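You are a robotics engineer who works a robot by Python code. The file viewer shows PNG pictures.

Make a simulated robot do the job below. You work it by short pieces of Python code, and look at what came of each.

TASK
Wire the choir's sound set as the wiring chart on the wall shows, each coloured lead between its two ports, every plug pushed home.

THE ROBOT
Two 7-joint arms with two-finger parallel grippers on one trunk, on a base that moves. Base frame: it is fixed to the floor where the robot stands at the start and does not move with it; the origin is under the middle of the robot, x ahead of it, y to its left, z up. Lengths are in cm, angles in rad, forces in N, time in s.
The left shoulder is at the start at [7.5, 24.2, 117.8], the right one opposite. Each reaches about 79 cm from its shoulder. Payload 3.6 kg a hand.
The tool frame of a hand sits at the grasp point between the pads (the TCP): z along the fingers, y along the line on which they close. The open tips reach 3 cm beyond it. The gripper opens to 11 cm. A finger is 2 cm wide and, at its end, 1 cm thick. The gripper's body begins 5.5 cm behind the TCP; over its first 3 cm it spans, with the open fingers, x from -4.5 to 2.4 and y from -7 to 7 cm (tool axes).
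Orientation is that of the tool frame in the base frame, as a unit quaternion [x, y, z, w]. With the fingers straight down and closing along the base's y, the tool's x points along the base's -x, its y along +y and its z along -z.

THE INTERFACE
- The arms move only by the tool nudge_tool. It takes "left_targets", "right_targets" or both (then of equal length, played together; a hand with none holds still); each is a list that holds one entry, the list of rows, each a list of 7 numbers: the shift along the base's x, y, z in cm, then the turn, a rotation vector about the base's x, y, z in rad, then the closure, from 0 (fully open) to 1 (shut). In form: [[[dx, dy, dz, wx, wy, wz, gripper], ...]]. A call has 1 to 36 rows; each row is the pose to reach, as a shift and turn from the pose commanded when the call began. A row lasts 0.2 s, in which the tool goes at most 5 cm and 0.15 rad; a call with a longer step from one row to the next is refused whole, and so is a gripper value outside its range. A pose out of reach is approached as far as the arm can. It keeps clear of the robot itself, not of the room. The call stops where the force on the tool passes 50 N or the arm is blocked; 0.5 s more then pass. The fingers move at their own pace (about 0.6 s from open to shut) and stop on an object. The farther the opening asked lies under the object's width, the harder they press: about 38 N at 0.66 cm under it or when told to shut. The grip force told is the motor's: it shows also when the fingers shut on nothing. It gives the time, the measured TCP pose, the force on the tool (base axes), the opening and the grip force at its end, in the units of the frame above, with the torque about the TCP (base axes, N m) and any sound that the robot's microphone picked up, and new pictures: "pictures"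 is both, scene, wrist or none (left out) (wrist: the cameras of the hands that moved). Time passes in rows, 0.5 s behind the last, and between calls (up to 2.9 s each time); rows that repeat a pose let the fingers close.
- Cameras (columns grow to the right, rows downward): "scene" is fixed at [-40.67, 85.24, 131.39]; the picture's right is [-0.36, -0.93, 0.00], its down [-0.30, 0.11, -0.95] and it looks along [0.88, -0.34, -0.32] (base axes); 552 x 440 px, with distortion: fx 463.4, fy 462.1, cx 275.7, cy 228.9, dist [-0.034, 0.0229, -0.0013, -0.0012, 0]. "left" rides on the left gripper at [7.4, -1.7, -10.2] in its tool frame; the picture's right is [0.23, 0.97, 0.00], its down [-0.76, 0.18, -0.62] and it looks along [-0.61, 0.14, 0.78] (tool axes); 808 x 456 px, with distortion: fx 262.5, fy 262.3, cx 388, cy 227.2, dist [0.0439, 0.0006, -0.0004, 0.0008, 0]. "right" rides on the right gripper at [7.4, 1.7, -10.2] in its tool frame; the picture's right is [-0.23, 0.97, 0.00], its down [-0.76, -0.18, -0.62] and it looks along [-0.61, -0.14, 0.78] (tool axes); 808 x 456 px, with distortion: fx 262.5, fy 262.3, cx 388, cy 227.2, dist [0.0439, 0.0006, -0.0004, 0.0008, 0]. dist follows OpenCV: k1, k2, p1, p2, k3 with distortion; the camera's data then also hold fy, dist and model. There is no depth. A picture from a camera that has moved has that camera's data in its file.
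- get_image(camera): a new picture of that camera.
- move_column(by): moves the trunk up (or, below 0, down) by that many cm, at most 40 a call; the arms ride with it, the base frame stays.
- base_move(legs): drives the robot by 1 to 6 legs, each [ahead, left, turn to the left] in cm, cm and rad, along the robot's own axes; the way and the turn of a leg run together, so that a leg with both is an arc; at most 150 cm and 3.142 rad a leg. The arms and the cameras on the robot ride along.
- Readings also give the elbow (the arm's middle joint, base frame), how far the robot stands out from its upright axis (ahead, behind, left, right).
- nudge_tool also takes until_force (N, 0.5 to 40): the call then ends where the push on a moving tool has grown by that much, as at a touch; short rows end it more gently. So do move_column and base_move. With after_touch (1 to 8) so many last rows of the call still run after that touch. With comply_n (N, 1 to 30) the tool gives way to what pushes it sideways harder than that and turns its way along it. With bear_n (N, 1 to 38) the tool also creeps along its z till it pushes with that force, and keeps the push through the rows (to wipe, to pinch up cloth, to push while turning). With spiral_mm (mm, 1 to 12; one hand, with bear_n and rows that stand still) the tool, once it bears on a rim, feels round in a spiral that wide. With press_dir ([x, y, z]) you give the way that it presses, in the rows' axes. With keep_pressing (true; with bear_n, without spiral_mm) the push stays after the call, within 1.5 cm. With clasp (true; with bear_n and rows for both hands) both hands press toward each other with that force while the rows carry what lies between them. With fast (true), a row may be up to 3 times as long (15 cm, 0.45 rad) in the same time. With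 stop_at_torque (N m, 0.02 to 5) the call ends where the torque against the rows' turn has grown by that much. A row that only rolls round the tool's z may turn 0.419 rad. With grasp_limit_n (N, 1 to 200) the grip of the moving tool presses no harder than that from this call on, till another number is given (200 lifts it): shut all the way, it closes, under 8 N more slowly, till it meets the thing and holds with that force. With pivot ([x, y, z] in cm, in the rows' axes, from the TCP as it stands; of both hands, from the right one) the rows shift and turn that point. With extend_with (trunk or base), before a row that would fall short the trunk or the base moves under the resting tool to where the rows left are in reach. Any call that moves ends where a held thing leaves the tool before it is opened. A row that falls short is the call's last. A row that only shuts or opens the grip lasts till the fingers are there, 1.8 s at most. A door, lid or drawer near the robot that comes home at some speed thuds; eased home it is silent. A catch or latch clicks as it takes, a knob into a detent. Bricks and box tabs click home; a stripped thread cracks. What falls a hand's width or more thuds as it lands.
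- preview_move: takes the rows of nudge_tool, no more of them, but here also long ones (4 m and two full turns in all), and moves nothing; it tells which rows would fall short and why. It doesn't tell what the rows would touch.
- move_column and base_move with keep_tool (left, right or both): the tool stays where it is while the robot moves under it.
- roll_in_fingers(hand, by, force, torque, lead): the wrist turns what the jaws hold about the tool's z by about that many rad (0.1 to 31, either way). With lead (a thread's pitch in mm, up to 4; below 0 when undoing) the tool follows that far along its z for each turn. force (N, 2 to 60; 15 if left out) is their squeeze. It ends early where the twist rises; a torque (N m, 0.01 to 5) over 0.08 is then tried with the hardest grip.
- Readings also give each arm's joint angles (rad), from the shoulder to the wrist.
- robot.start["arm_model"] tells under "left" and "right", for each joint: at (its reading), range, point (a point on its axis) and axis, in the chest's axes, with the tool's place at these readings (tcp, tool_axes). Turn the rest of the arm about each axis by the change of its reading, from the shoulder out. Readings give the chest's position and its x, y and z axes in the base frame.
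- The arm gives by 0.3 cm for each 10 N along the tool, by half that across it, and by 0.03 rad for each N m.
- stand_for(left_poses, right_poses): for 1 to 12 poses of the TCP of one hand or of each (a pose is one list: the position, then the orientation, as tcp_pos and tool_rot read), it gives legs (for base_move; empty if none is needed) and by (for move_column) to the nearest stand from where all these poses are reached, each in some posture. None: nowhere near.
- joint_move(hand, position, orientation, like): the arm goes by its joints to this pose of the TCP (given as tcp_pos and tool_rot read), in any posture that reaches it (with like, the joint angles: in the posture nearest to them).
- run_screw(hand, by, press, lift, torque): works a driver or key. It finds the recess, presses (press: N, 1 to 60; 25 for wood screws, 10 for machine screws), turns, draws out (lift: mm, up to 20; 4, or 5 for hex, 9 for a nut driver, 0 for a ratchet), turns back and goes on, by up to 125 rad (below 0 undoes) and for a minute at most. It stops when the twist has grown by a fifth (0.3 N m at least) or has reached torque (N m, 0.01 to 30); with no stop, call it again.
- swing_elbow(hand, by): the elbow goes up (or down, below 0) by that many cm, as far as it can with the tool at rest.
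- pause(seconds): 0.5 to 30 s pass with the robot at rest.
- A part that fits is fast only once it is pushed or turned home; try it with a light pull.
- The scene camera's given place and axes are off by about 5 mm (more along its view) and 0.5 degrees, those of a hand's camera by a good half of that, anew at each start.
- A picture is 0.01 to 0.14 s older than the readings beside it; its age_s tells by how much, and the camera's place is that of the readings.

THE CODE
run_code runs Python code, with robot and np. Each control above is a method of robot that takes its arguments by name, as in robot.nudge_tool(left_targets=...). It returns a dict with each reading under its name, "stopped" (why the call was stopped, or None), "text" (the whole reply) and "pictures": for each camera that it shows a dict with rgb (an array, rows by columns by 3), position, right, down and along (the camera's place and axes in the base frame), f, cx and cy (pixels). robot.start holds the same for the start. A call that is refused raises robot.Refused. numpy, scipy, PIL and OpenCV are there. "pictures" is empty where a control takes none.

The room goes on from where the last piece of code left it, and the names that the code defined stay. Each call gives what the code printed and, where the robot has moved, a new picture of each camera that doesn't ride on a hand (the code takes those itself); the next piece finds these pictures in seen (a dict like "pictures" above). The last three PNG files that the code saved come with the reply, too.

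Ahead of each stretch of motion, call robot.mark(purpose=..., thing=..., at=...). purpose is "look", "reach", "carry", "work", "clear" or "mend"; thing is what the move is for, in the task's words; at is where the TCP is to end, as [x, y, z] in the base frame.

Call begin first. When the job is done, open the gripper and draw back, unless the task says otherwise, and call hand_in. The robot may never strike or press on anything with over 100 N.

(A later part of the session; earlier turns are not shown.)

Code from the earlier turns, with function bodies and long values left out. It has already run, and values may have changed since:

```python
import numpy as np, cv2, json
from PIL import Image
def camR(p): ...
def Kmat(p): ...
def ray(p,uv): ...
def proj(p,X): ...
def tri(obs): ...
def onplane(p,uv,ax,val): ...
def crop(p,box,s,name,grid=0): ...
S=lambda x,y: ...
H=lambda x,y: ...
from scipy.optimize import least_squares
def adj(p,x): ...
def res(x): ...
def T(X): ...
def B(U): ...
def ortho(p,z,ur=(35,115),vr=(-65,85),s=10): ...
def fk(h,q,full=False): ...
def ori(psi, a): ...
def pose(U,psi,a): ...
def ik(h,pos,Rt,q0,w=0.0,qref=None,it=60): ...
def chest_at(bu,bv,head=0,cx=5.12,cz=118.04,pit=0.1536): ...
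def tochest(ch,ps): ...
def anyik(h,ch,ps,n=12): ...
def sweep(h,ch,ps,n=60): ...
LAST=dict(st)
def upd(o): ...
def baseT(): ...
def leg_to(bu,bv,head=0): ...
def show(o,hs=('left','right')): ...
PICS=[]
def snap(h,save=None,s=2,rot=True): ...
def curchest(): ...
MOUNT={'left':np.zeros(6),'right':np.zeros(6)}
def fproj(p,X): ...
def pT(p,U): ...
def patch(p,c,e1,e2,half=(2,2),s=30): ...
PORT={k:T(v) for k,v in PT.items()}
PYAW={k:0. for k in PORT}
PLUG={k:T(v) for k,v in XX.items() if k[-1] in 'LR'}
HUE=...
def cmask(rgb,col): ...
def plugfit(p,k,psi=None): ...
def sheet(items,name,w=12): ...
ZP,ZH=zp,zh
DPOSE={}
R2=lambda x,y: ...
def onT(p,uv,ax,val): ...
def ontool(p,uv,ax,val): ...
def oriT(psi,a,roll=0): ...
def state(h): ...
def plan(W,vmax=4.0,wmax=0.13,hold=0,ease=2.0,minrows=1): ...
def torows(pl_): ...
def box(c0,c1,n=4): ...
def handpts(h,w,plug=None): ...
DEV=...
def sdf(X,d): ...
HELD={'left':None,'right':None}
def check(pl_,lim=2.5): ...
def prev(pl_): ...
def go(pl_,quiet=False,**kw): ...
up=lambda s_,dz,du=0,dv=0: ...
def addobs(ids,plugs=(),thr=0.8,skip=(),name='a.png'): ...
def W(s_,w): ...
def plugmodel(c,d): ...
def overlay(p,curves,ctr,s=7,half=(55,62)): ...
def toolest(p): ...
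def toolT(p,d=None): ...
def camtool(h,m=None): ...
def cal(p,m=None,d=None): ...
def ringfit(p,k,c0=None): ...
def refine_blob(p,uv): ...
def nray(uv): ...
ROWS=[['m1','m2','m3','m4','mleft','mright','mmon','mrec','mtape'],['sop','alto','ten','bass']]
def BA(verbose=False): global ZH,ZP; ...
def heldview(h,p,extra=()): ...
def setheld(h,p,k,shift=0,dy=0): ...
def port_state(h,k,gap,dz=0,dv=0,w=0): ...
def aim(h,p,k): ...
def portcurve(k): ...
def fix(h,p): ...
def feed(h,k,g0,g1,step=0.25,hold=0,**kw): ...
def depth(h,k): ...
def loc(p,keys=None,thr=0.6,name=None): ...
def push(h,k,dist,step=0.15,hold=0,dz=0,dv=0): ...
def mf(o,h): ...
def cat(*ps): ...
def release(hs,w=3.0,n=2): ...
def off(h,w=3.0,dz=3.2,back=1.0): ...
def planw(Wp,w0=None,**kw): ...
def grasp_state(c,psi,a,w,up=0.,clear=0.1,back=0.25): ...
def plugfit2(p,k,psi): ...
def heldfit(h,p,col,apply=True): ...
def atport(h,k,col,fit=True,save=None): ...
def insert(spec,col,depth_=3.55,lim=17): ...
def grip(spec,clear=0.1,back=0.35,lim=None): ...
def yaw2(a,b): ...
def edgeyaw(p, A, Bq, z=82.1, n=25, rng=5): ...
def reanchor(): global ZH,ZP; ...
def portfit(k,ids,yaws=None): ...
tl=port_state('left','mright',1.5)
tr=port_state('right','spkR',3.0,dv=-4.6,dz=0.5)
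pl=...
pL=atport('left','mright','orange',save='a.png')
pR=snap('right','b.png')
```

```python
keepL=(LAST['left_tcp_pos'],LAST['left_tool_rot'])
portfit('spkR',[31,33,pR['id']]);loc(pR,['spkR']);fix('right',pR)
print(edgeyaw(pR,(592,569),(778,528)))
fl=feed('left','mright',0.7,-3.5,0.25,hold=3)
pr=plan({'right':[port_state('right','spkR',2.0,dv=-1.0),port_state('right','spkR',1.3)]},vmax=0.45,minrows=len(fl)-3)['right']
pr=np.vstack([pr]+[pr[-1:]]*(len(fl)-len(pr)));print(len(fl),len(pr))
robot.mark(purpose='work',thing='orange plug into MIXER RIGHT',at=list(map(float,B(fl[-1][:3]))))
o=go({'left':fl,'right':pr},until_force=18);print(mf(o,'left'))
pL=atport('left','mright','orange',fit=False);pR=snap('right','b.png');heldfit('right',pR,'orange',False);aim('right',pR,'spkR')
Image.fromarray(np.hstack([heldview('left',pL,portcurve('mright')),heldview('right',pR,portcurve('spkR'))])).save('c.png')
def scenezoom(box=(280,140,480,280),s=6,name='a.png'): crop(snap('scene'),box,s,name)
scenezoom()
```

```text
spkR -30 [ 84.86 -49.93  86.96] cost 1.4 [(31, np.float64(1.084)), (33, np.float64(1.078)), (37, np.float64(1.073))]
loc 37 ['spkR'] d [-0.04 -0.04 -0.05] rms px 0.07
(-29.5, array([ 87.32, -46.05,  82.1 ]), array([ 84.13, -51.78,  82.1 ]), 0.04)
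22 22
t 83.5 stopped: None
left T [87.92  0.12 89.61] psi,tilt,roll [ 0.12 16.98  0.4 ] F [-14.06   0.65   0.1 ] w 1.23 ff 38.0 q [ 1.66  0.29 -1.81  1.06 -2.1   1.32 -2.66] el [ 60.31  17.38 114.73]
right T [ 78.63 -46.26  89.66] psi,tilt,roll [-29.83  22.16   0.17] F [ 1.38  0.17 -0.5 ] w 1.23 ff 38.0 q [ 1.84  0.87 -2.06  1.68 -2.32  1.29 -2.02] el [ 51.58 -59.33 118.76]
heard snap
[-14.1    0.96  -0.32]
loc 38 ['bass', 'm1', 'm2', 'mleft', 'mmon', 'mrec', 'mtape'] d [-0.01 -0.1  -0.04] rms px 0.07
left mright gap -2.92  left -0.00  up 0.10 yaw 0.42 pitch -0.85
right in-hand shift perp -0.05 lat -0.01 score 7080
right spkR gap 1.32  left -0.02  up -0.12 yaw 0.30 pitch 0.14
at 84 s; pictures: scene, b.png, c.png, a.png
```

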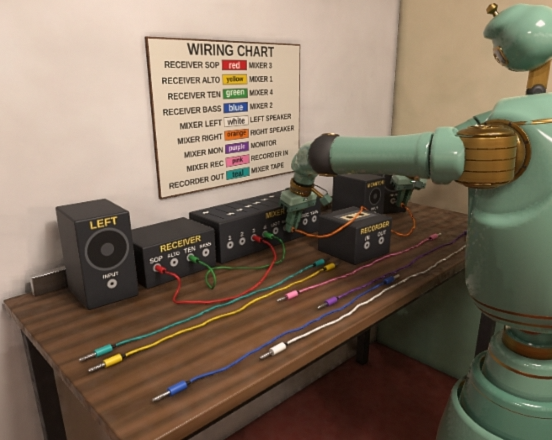

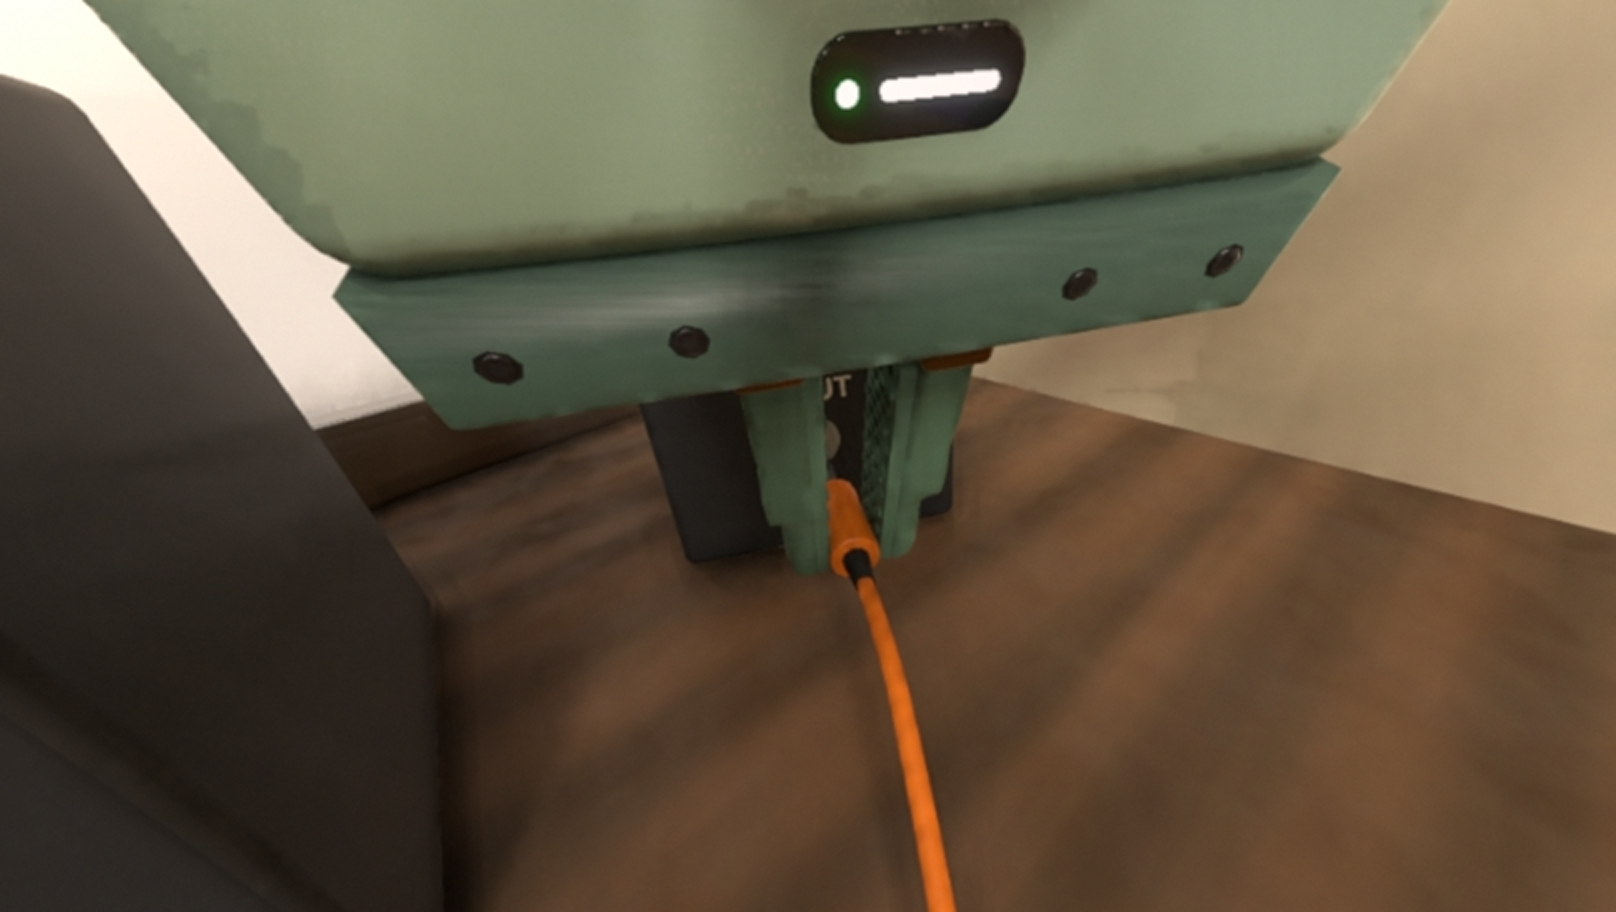

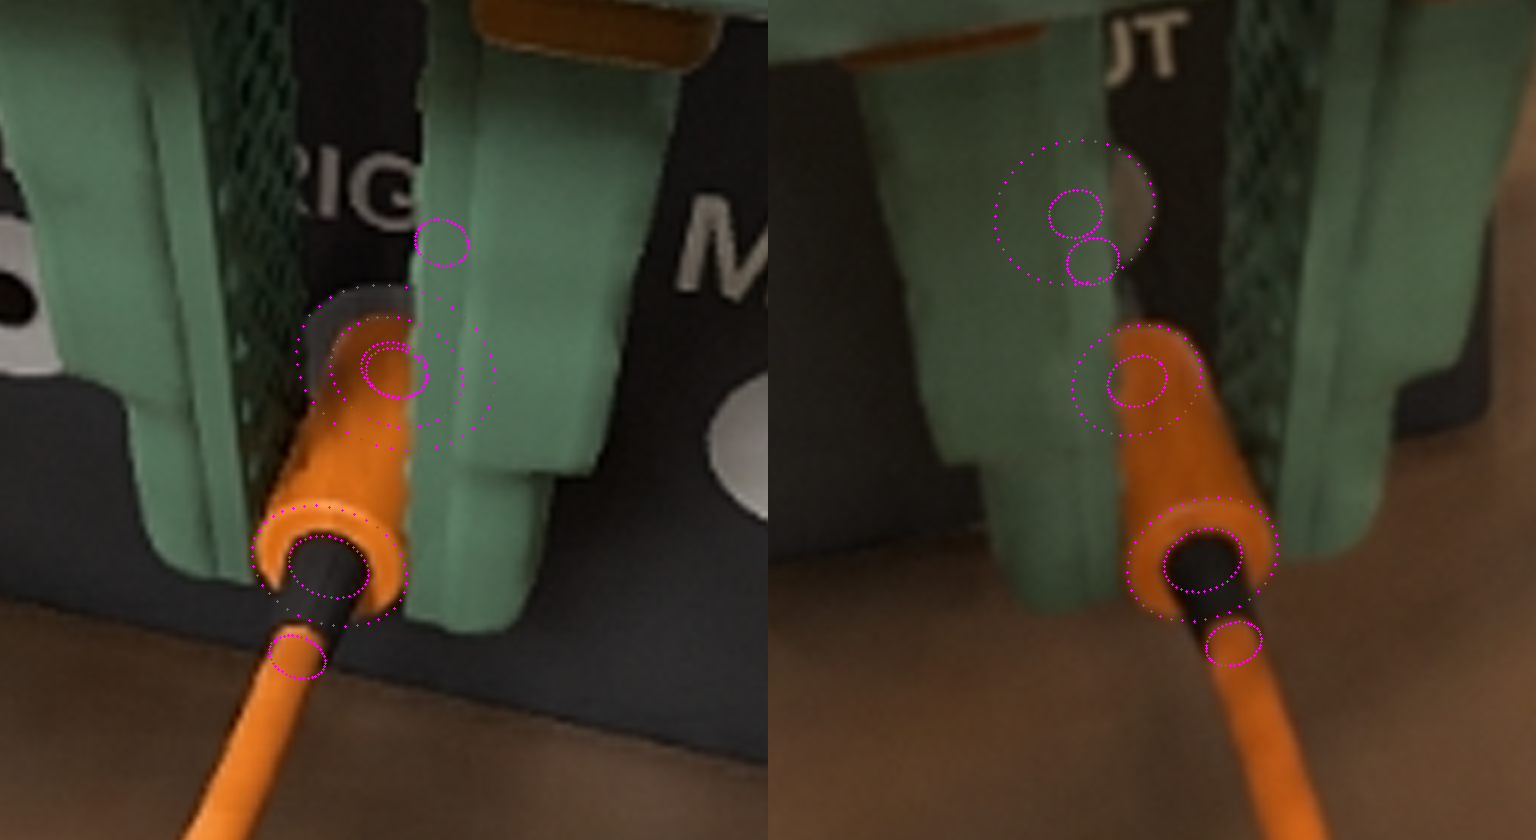

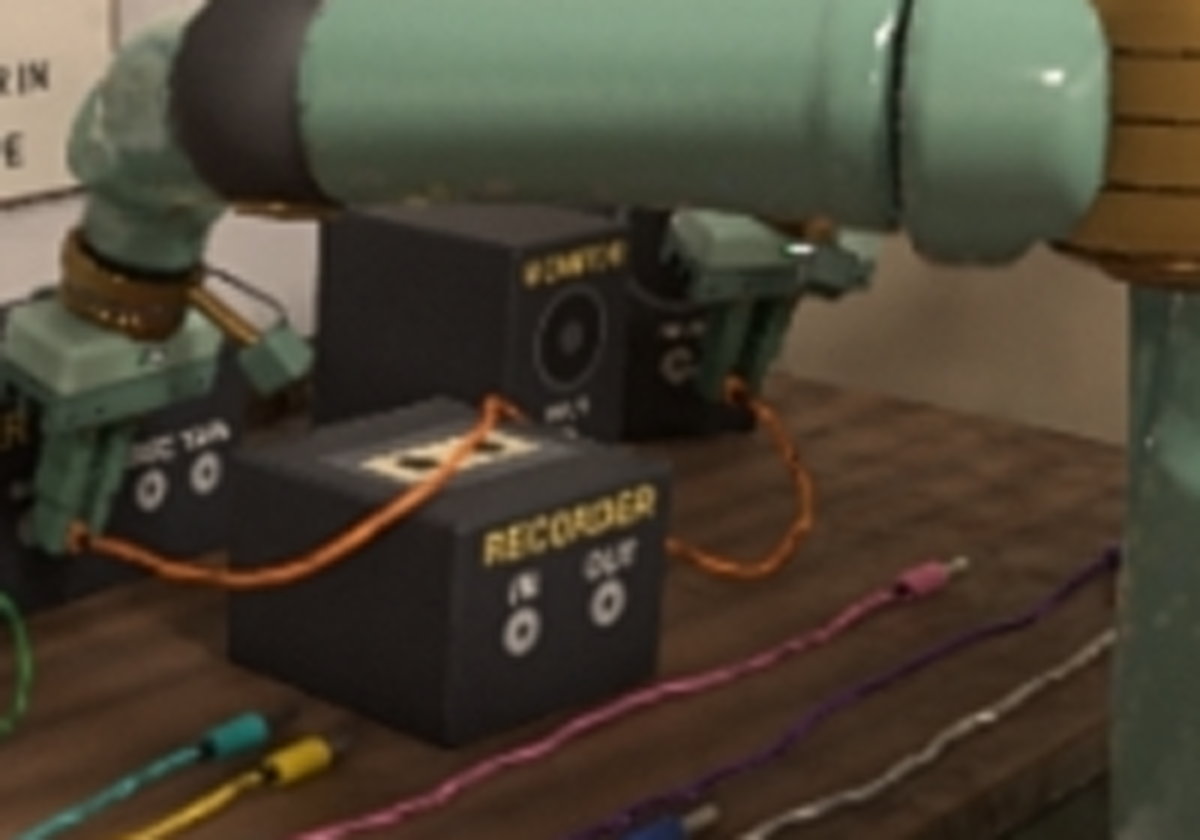

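```python
o=go({'left':push('left','mright',-0.72,0.36,hold=3)},quiet=True);print('pull',mf(o,'left'),T(o['left_force']))
pL=atport('left','mright','orange',fit=False)
pR=snap('right');HELD['right']=(HELD['right'][0]+[0.02,0,0.02],HELD['right'][1]);fix('right',pR);aim('right',pR,'spkR')
def nforce(o,h,k):
    y=np.radians(PYAW[k]);f=mf(o,h);return np.array([-(f[0]*np.cos(y)+f[1]*np.sin(y)),-f[0]*np.sin(y)+f[1]*np.cos(y),f[2]])
fr=feed('right','spkR',0.6,-3.5,0.25,hold=3)
robot.mark(purpose='work',thing='orange plug into RIGHT SPEAKER',at=list(map(float,B(fr[-1][:3]))))
o=go({'right':fr},until_force=16);print(nforce(o,'right','spkR'))
pR=snap('right','b.png');aim('right',pR,'spkR');heldfit('right',pR,'orange',False)
Image.fromarray(heldview('right',pR,portcurve('spkR'))).save('c.png')
```

```text
pull [ 2.31 -0.91 -3.12] [ 2.23 -0.62 -3.7 ]
loc 41 ['bass', 'm1', 'm2', 'mleft', 'mmon', 'mrec', 'mtape'] d [-0.08 -0.12 -0.1 ] rms px 0.05
left mright gap -2.92  left -0.01  up 0.08 yaw 0.29 pitch -0.20
right spkR gap 1.12  left -0.07  up 0.04 yaw 0.28 pitch -0.01
t 89.2 stopped: stopped in row 21 (right hand): the force on the tool changed by as much as was asked; the commanded pose now lies on the row's line, as far along as the tool got
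right T [ 82.51 -48.49  89.53] psi,tilt,roll [-30.    21.18  -0.8 ] F [-1.13  1.68 -0.3 ] w 1.23 ff 38.3 q [ 1.81  0.81 -2.03  1.46 -2.2   1.25 -2.17] el [ 52.98 -57.82 117.96]
heard snap
[12.18 -3.21  1.87]
right spkR gap -3.02  left 0.06  up 0.16 yaw -0.25 pitch -0.81
right in-hand shift perp 0.01 lat 0.01 score 6692
at 89 s; pictures: scene, b.png, c.png
```

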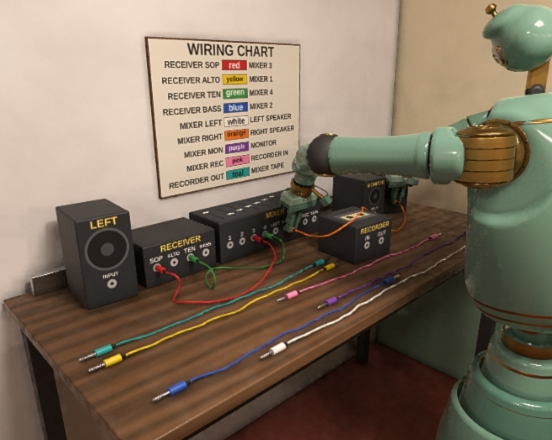

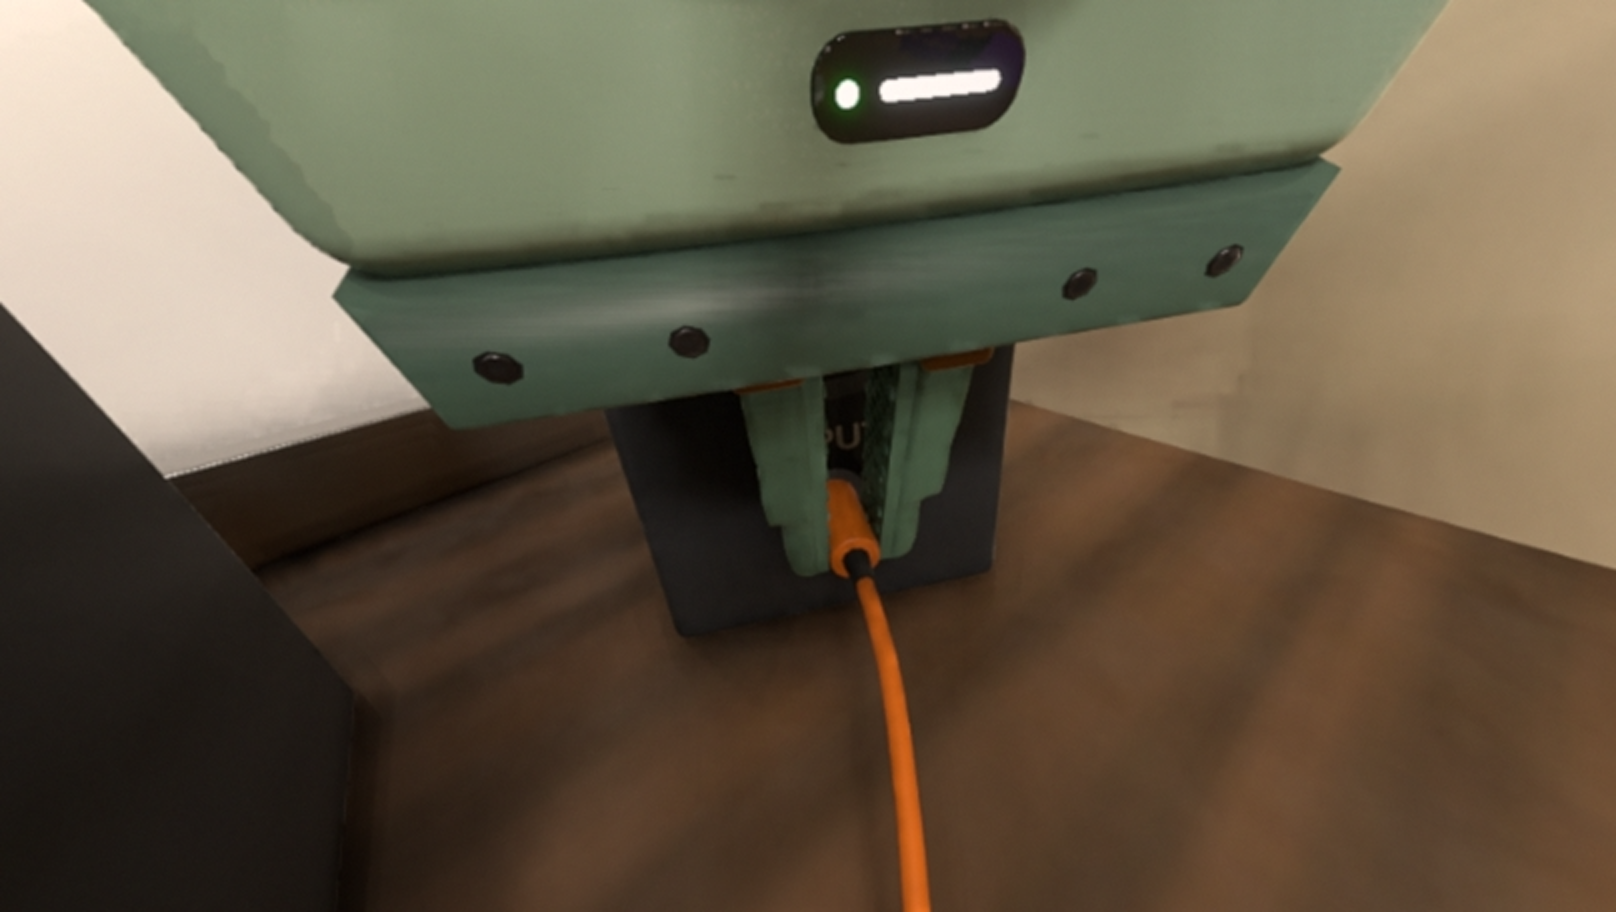

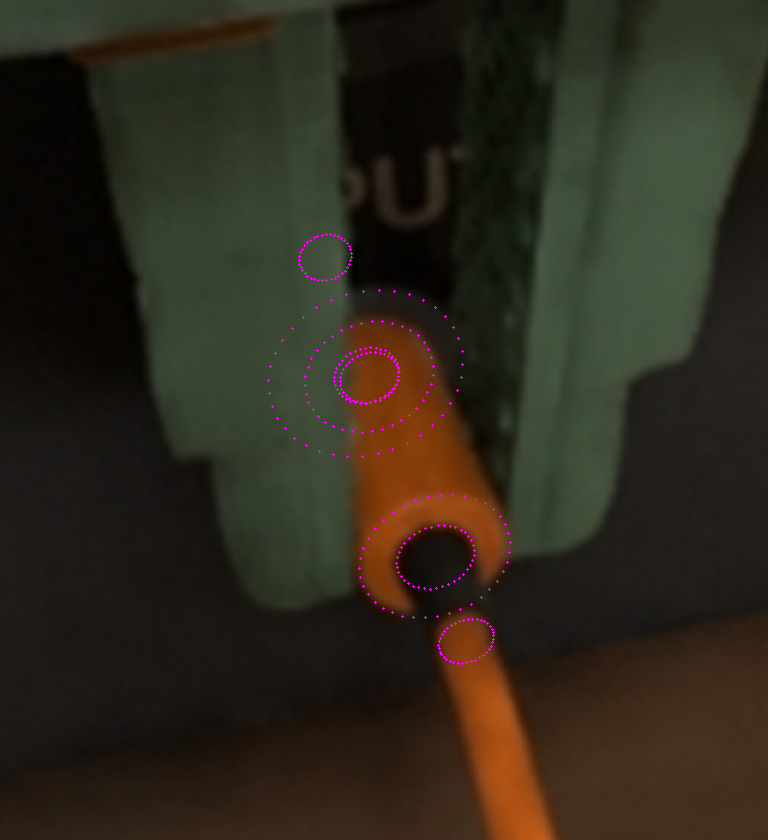

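```python
o=go({'right':push('right','spkR',-0.2,0.2,hold=3)},quiet=True);print('pull',nforce(o,'right','spkR'))
pR=snap('right');aim('right',pR,'spkR')
HELD['left']=HELD['right']=None
gl=grasp_state(PLUG['purpleL'],90,16,3.0);gr=grasp_state(PLUG['purpleR'],-90,22,3.0)
pl=cat(release(['left','right']),planw({'left':[off('left',dz=4.5),[80,7,100,25,17,0,3],[62,18,97,75,16,0,3],up(gl,5)],'right':[off('right',back=2.5),[72,-45.5,97,-48,22,0,3],[59,-46,95,-80,22,0,3],up(gr,5)]},{'left':3,'right':3}))
if 'every row' in prev(pl):
    robot.mark(purpose='reach',thing='purple lead, both plugs',at=list(map(float,B(gl[:3]))))
    go(pl);pL=snap('left','a.png');pR=snap('right','b.png')
    cl,al,i1=plugfit2(pL,'purpleL',90);cr,ar,i2=plugfit2(pR,'purpleR',-90)
    Image.fromarray(np.hstack([i1,i2])).save('c.png')
```

```text
pull [-3.26  0.14 -0.44]
right spkR gap -3.06  left 0.03  up 0.14 yaw -0.27 pitch -0.70
rows 20 {('left', 'body', 'mix'): (1.8, 0), ('left', 'cam', 'rec'): (1.6, 0), ('left', 'fing', 'mix'): (0.6, 1), ('right', 'body', 'spkR'): (0.8, 1), ('right', 'fing', 'spkR'): (0.9, 0), 'hands': (29.9, 8)}
every row is in reach
t 95.7 stopped: None
left T [54.87 20.15 90.25] psi,tilt,roll [89.9  16.23 -0.14] F [ 0.18 -0.08 -0.5 ] w 3.03 ff 0.0 q [ 1.79  1.23 -2.02  2.41 -2.57  1.9  -0.95] el [ 42.32  39.75 116.92]
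right T [ 54.47 -45.96  90.17] psi,tilt,roll [-90.24  21.93   0.32] F [ 0.72 -0.09 -0.1 ] w 3.03 ff 0.1 q [ 1.88  1.13 -2.15  2.43 -2.61  1.97 -0.87] el [ 45.26 -64.17 118.27]
purpleL was [54.95 21.1 ] now [55.02 21.23] psi 90.6 score 5424
purpleR was [ 54.73 -47.5 ] now [ 54.61 -47.48] psi -93.8 score -4624
at 96 s; pictures: scene, a.png, b.png, c.png
```

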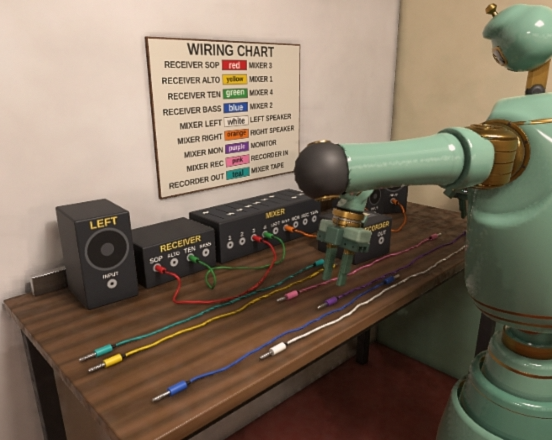

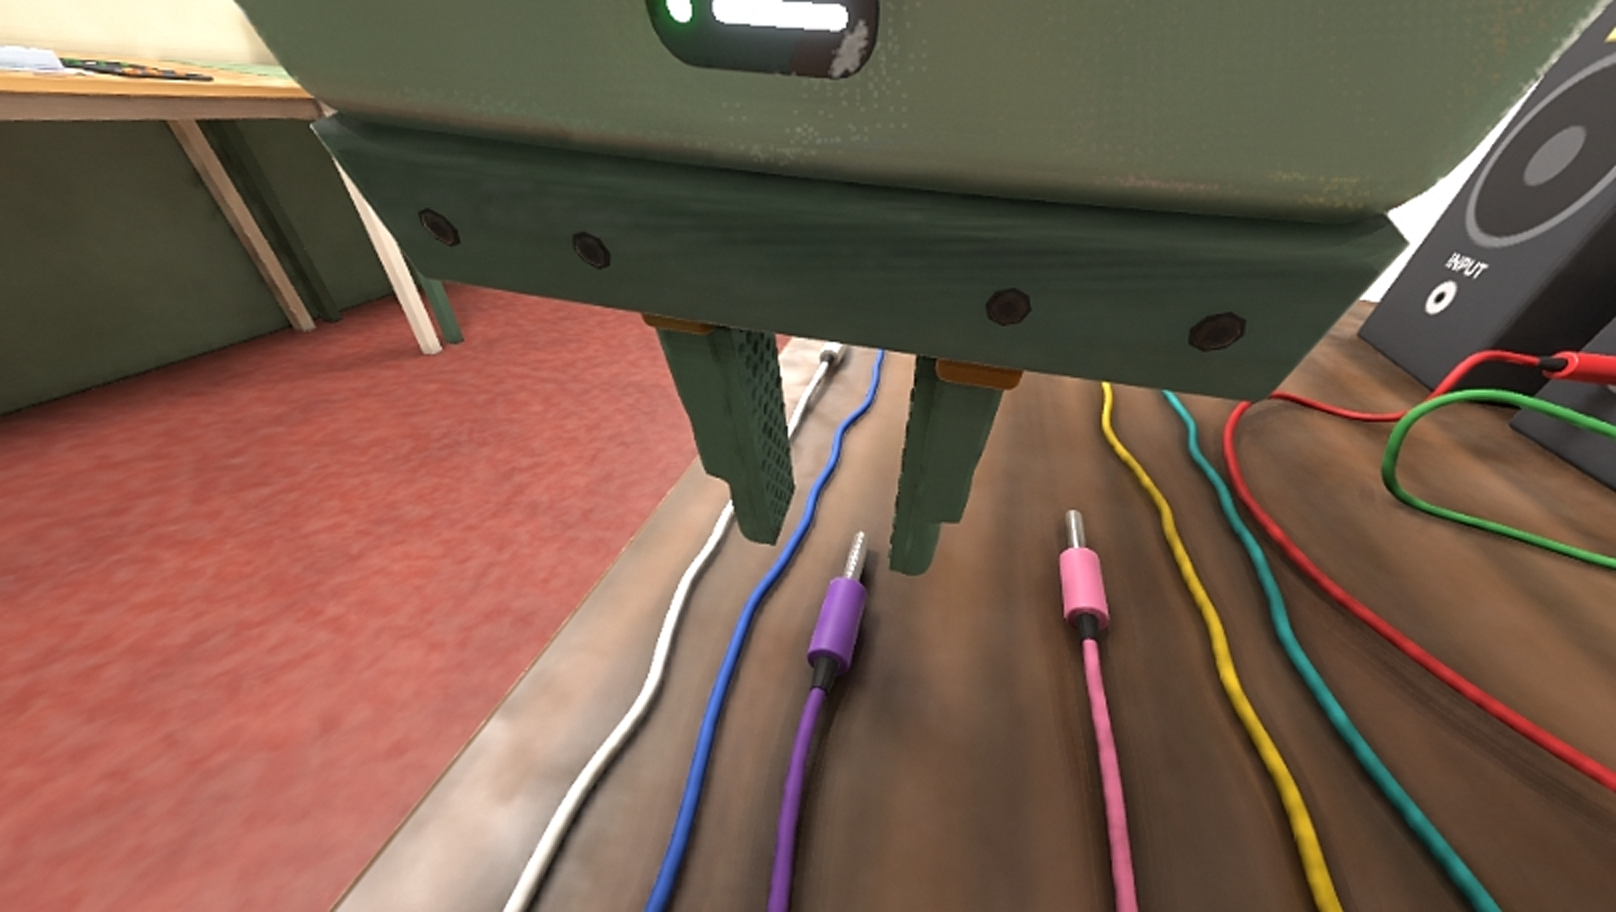

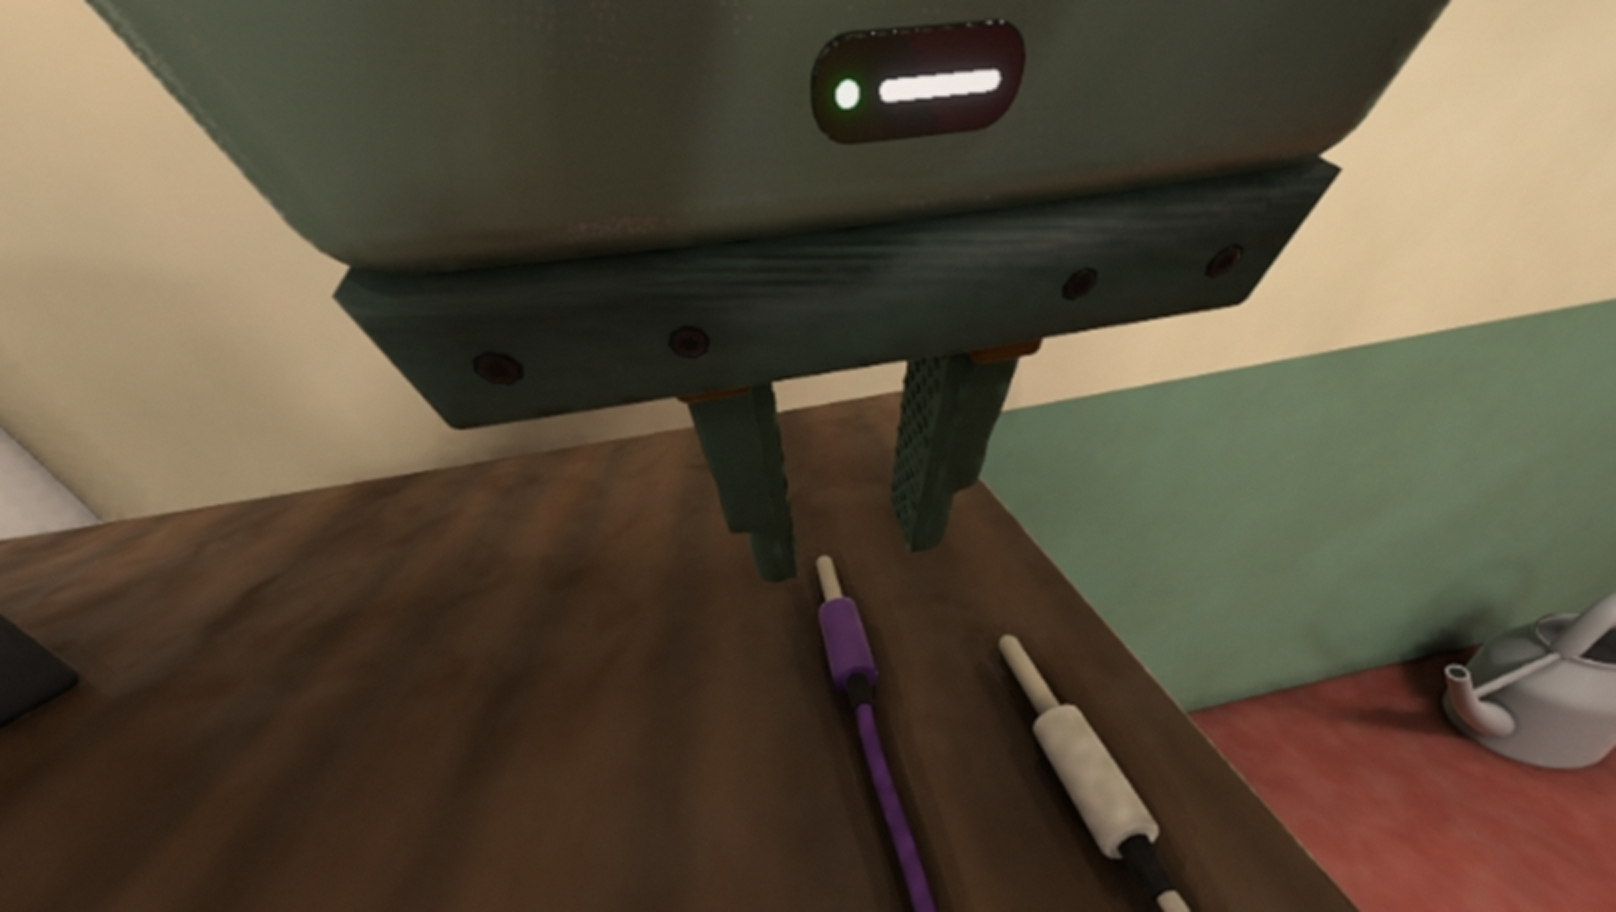

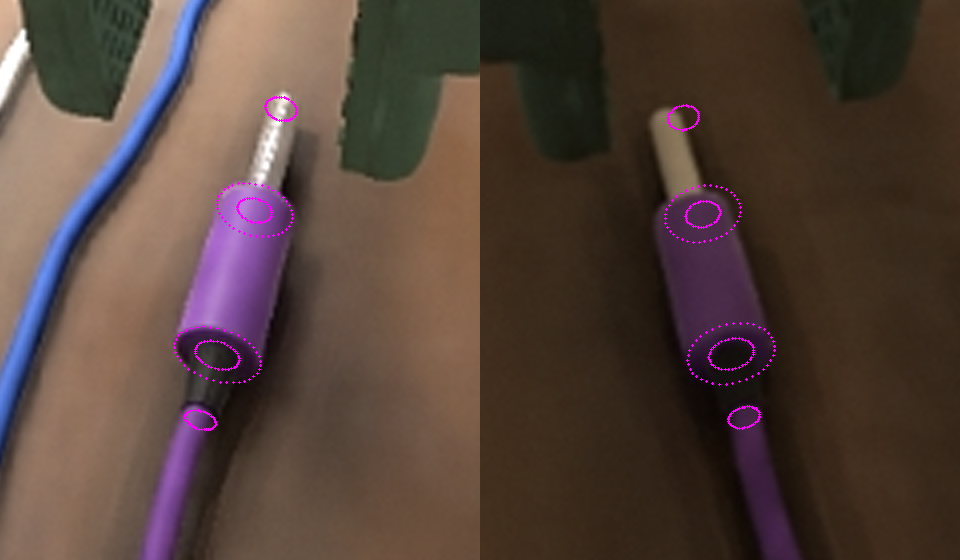

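```python
HUE['purple']=(147,17,70)
cr,ar,i2=plugfit2(pR,'purpleR',-90)
Image.fromarray(i2).save('c.png')
assert abs(ar+90)<2.5
fix('left',pL);fix('right',pR)
gp=grip({'left':('purpleL',cl,90.3,16,2.8),'right':('purpleR',cr,(ar-90)/2,22,3.0)})
```

```text
purpleR was [ 54.73 -47.5 ] now [ 54.75 -47.49] psi -89.9 score 4483
rows 10 {('left', 'fing', 'table'): (0.1, 9), ('right', 'fing', 'table'): (0.1, 9), 'hands': (38.1, 1)}
every row is in reach
t 98.2 stopped: None
left T [55.1  20.06 85.14] psi,tilt,roll [90.33 15.81  0.22] F [-0.18  0.08  1.3 ] w 1.24 ff 37.8 q [ 1.64  1.17 -2.04  2.32 -2.62  1.77 -0.85] el [ 44.13  38.99 114.66]
right T [ 55.01 -46.    85.48] psi,tilt,roll [-89.82  22.03  -0.54] F [-0.12 -0.28  0.  ] w 1.21 ff 38.0 q [ 1.73  1.07 -2.17  2.33 -2.66  1.85 -0.79] el [ 46.45 -63.43 115.96]
loc 47 ['spkL'] d [ 0.01 -0.01 -0.03] rms px 0.06
left (array([-0.51,  0.  ,  2.72]), array([-0.96,  0.  ,  0.27]))
left in-hand shift perp -0.01 lat -0.02 score 4594
no rings
right (array([-0.27, -0.09,  3.16]), array([-0.93,  0.  ,  0.37]))
right in-hand shift perp 0.21 lat 0.09 score 3164
at 98 s; pictures: scene, c.png, a.png
```

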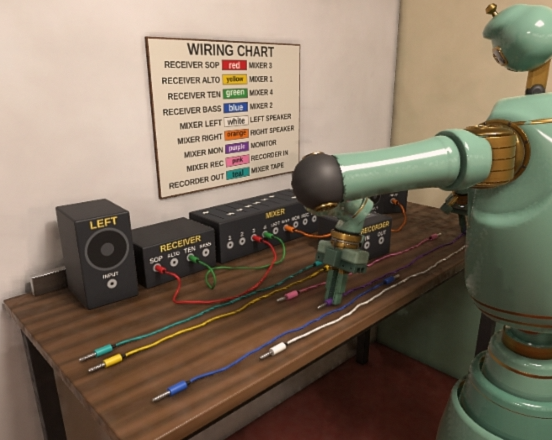

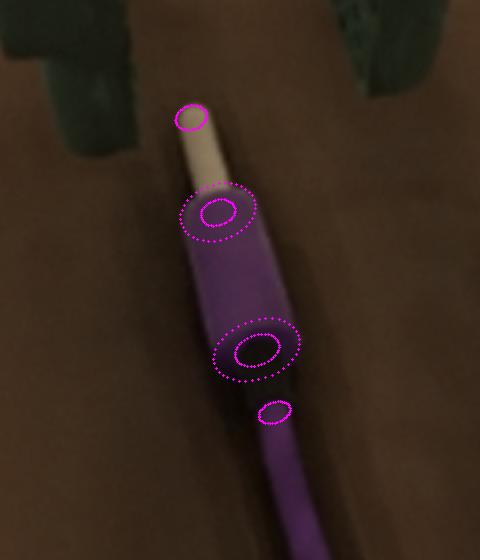

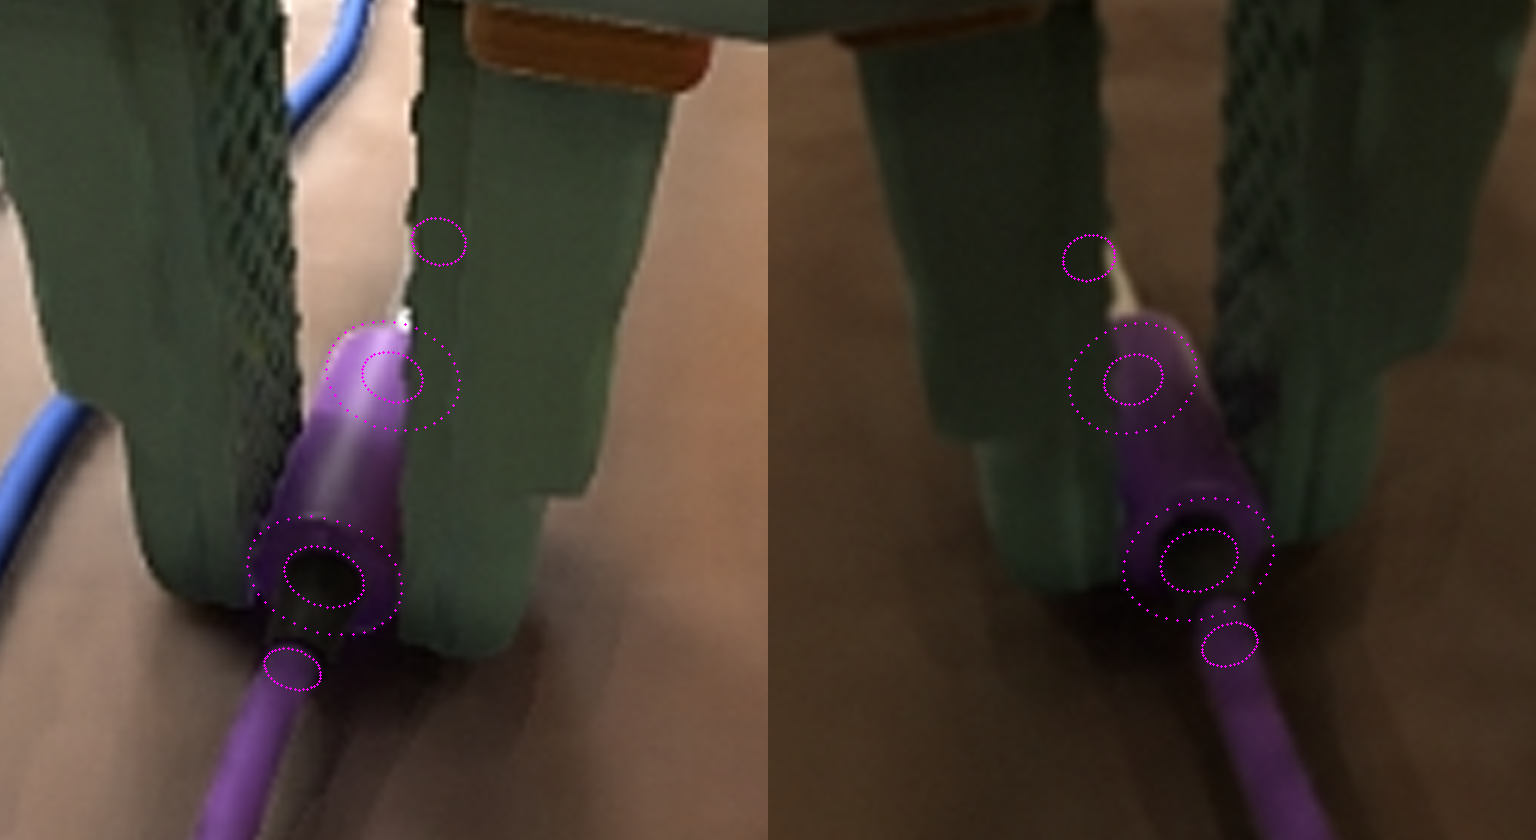

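```python
HELD['right']=(HELD['right'][0]+np.array([-0.05,0,-0.14]),HELD['right'][1])
sl,sr=state('left'),state('right')
tl=port_state('left','mmon',1.0);tr=port_state('right','mon',3.0,dv=-4.6,dz=0.5);print(tl,tr)
check({'left':np.array([port_state('left','mmon',-2.95)]),'right':np.array([port_state('right','mon',-2.95)])})
pl=plan({'left':[up(sl,6,0.5,-1.2),[61,17,103,90,16,0,0],[74,14.5,112.5,90,16,0,0],[84.5,9,107,85,16,0,0],[85,2,97.5,72,16,0,0],[84,-3,94,25,16,0,0],up(tl,1.8,0,0)+[0,0,0,4,0,0,0],tl],
         'right':[up(sr,6,0.5,1.2),[60,-43,103,-90,22,0,0],[68,-45,112.5,-90,22,0,0],[74,-46.5,107,-88,22,0,0],[73.5,-44,99,-70,22,0,0],[71,-38,94,-30,22,0,0],up(tr,1.5,0,-0.5)+[0,0,0,-4,0,0,0],tr]},vmax=3.4)
if 'every row' in prev(pl):
    robot.mark(purpose='carry',thing='purple lead to MIXER MON and MONITOR',at=list(map(float,B(tl[:3]))))
    go(pl)
    pL=atport('left','mmon','purple',save='a.png');pR=snap('right','b.png')
    Image.fromarray(np.hstack([heldview('left',pL,portcurve('mmon')),heldview('right',pR,portcurve('mon'))])).save('c.png')
```

```text
[83.86 -4.27 89.44 -0.26 15.79  0.    0.  ] [ 70.33 -34.02  90.14  -5.5   22.02   0.     0.  ]
rows 1 {('left', 'body', 'mix'): (1.6, 0), ('left', 'cam', 'rec'): (1.9, 0), ('left', 'fing', 'mix'): (0.6, 0), ('left', 'plug', 'mix'): (-3.3, 0), ('right', 'body', 'mon'): (0.8, 0), ('right', 'fing', 'mon'): (0.9, 0), ('right', 'plug', 'mon'): (-3.0, 0), 'hands': (14.3, 0)}
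rows 30 {('left', 'body', 'rec'): (1.5, 29), ('left', 'cam', 'rec'): (1.9, 29), ('left', 'fing', 'table'): (0.8, 0), ('left', 'plug', 'mix'): (0.6, 28), ('left', 'plug', 'table'): (1.5, 0), ('right', 'fing', 'table'): (1.2, 0), ('right', 'plug', 'table'): (1.7, 0), 'hands': (17.8, 24)}
every row is in reach
t 104.7 stopped: None
left T [83.94 -4.17 89.38] psi,tilt,roll [ 0.09 15.79 -0.3 ] F [ 0.28 -0.12 -0.5 ] w 1.27 ff 37.9 q [ 1.67  0.28 -1.82  1.24 -2.16  1.36 -2.48] el [ 60.43  16.88 114.82]
right T [ 70.35 -33.94  90.11] psi,tilt,roll [-5.33 21.82 -0.01] F [-0.2  0.3  0.1] w 1.21 ff 38.5 q [ 1.87  0.8  -2.08  2.09 -2.49  1.33 -1.96] el [ 53.17 -57.73 119.43]
loc 49 ['bass', 'm1', 'm2', 'mleft', 'mrec', 'mtape'] d [ 0.05 -0.13  0.  ] rms px 0.04
left in-hand shift perp 1.97 lat -0.53 score -315
left mmon gap -0.37  left 0.31  up -1.44 yaw 0.25 pitch -0.01
at 105 s; pictures: scene, a.png, b.png, c.png
```

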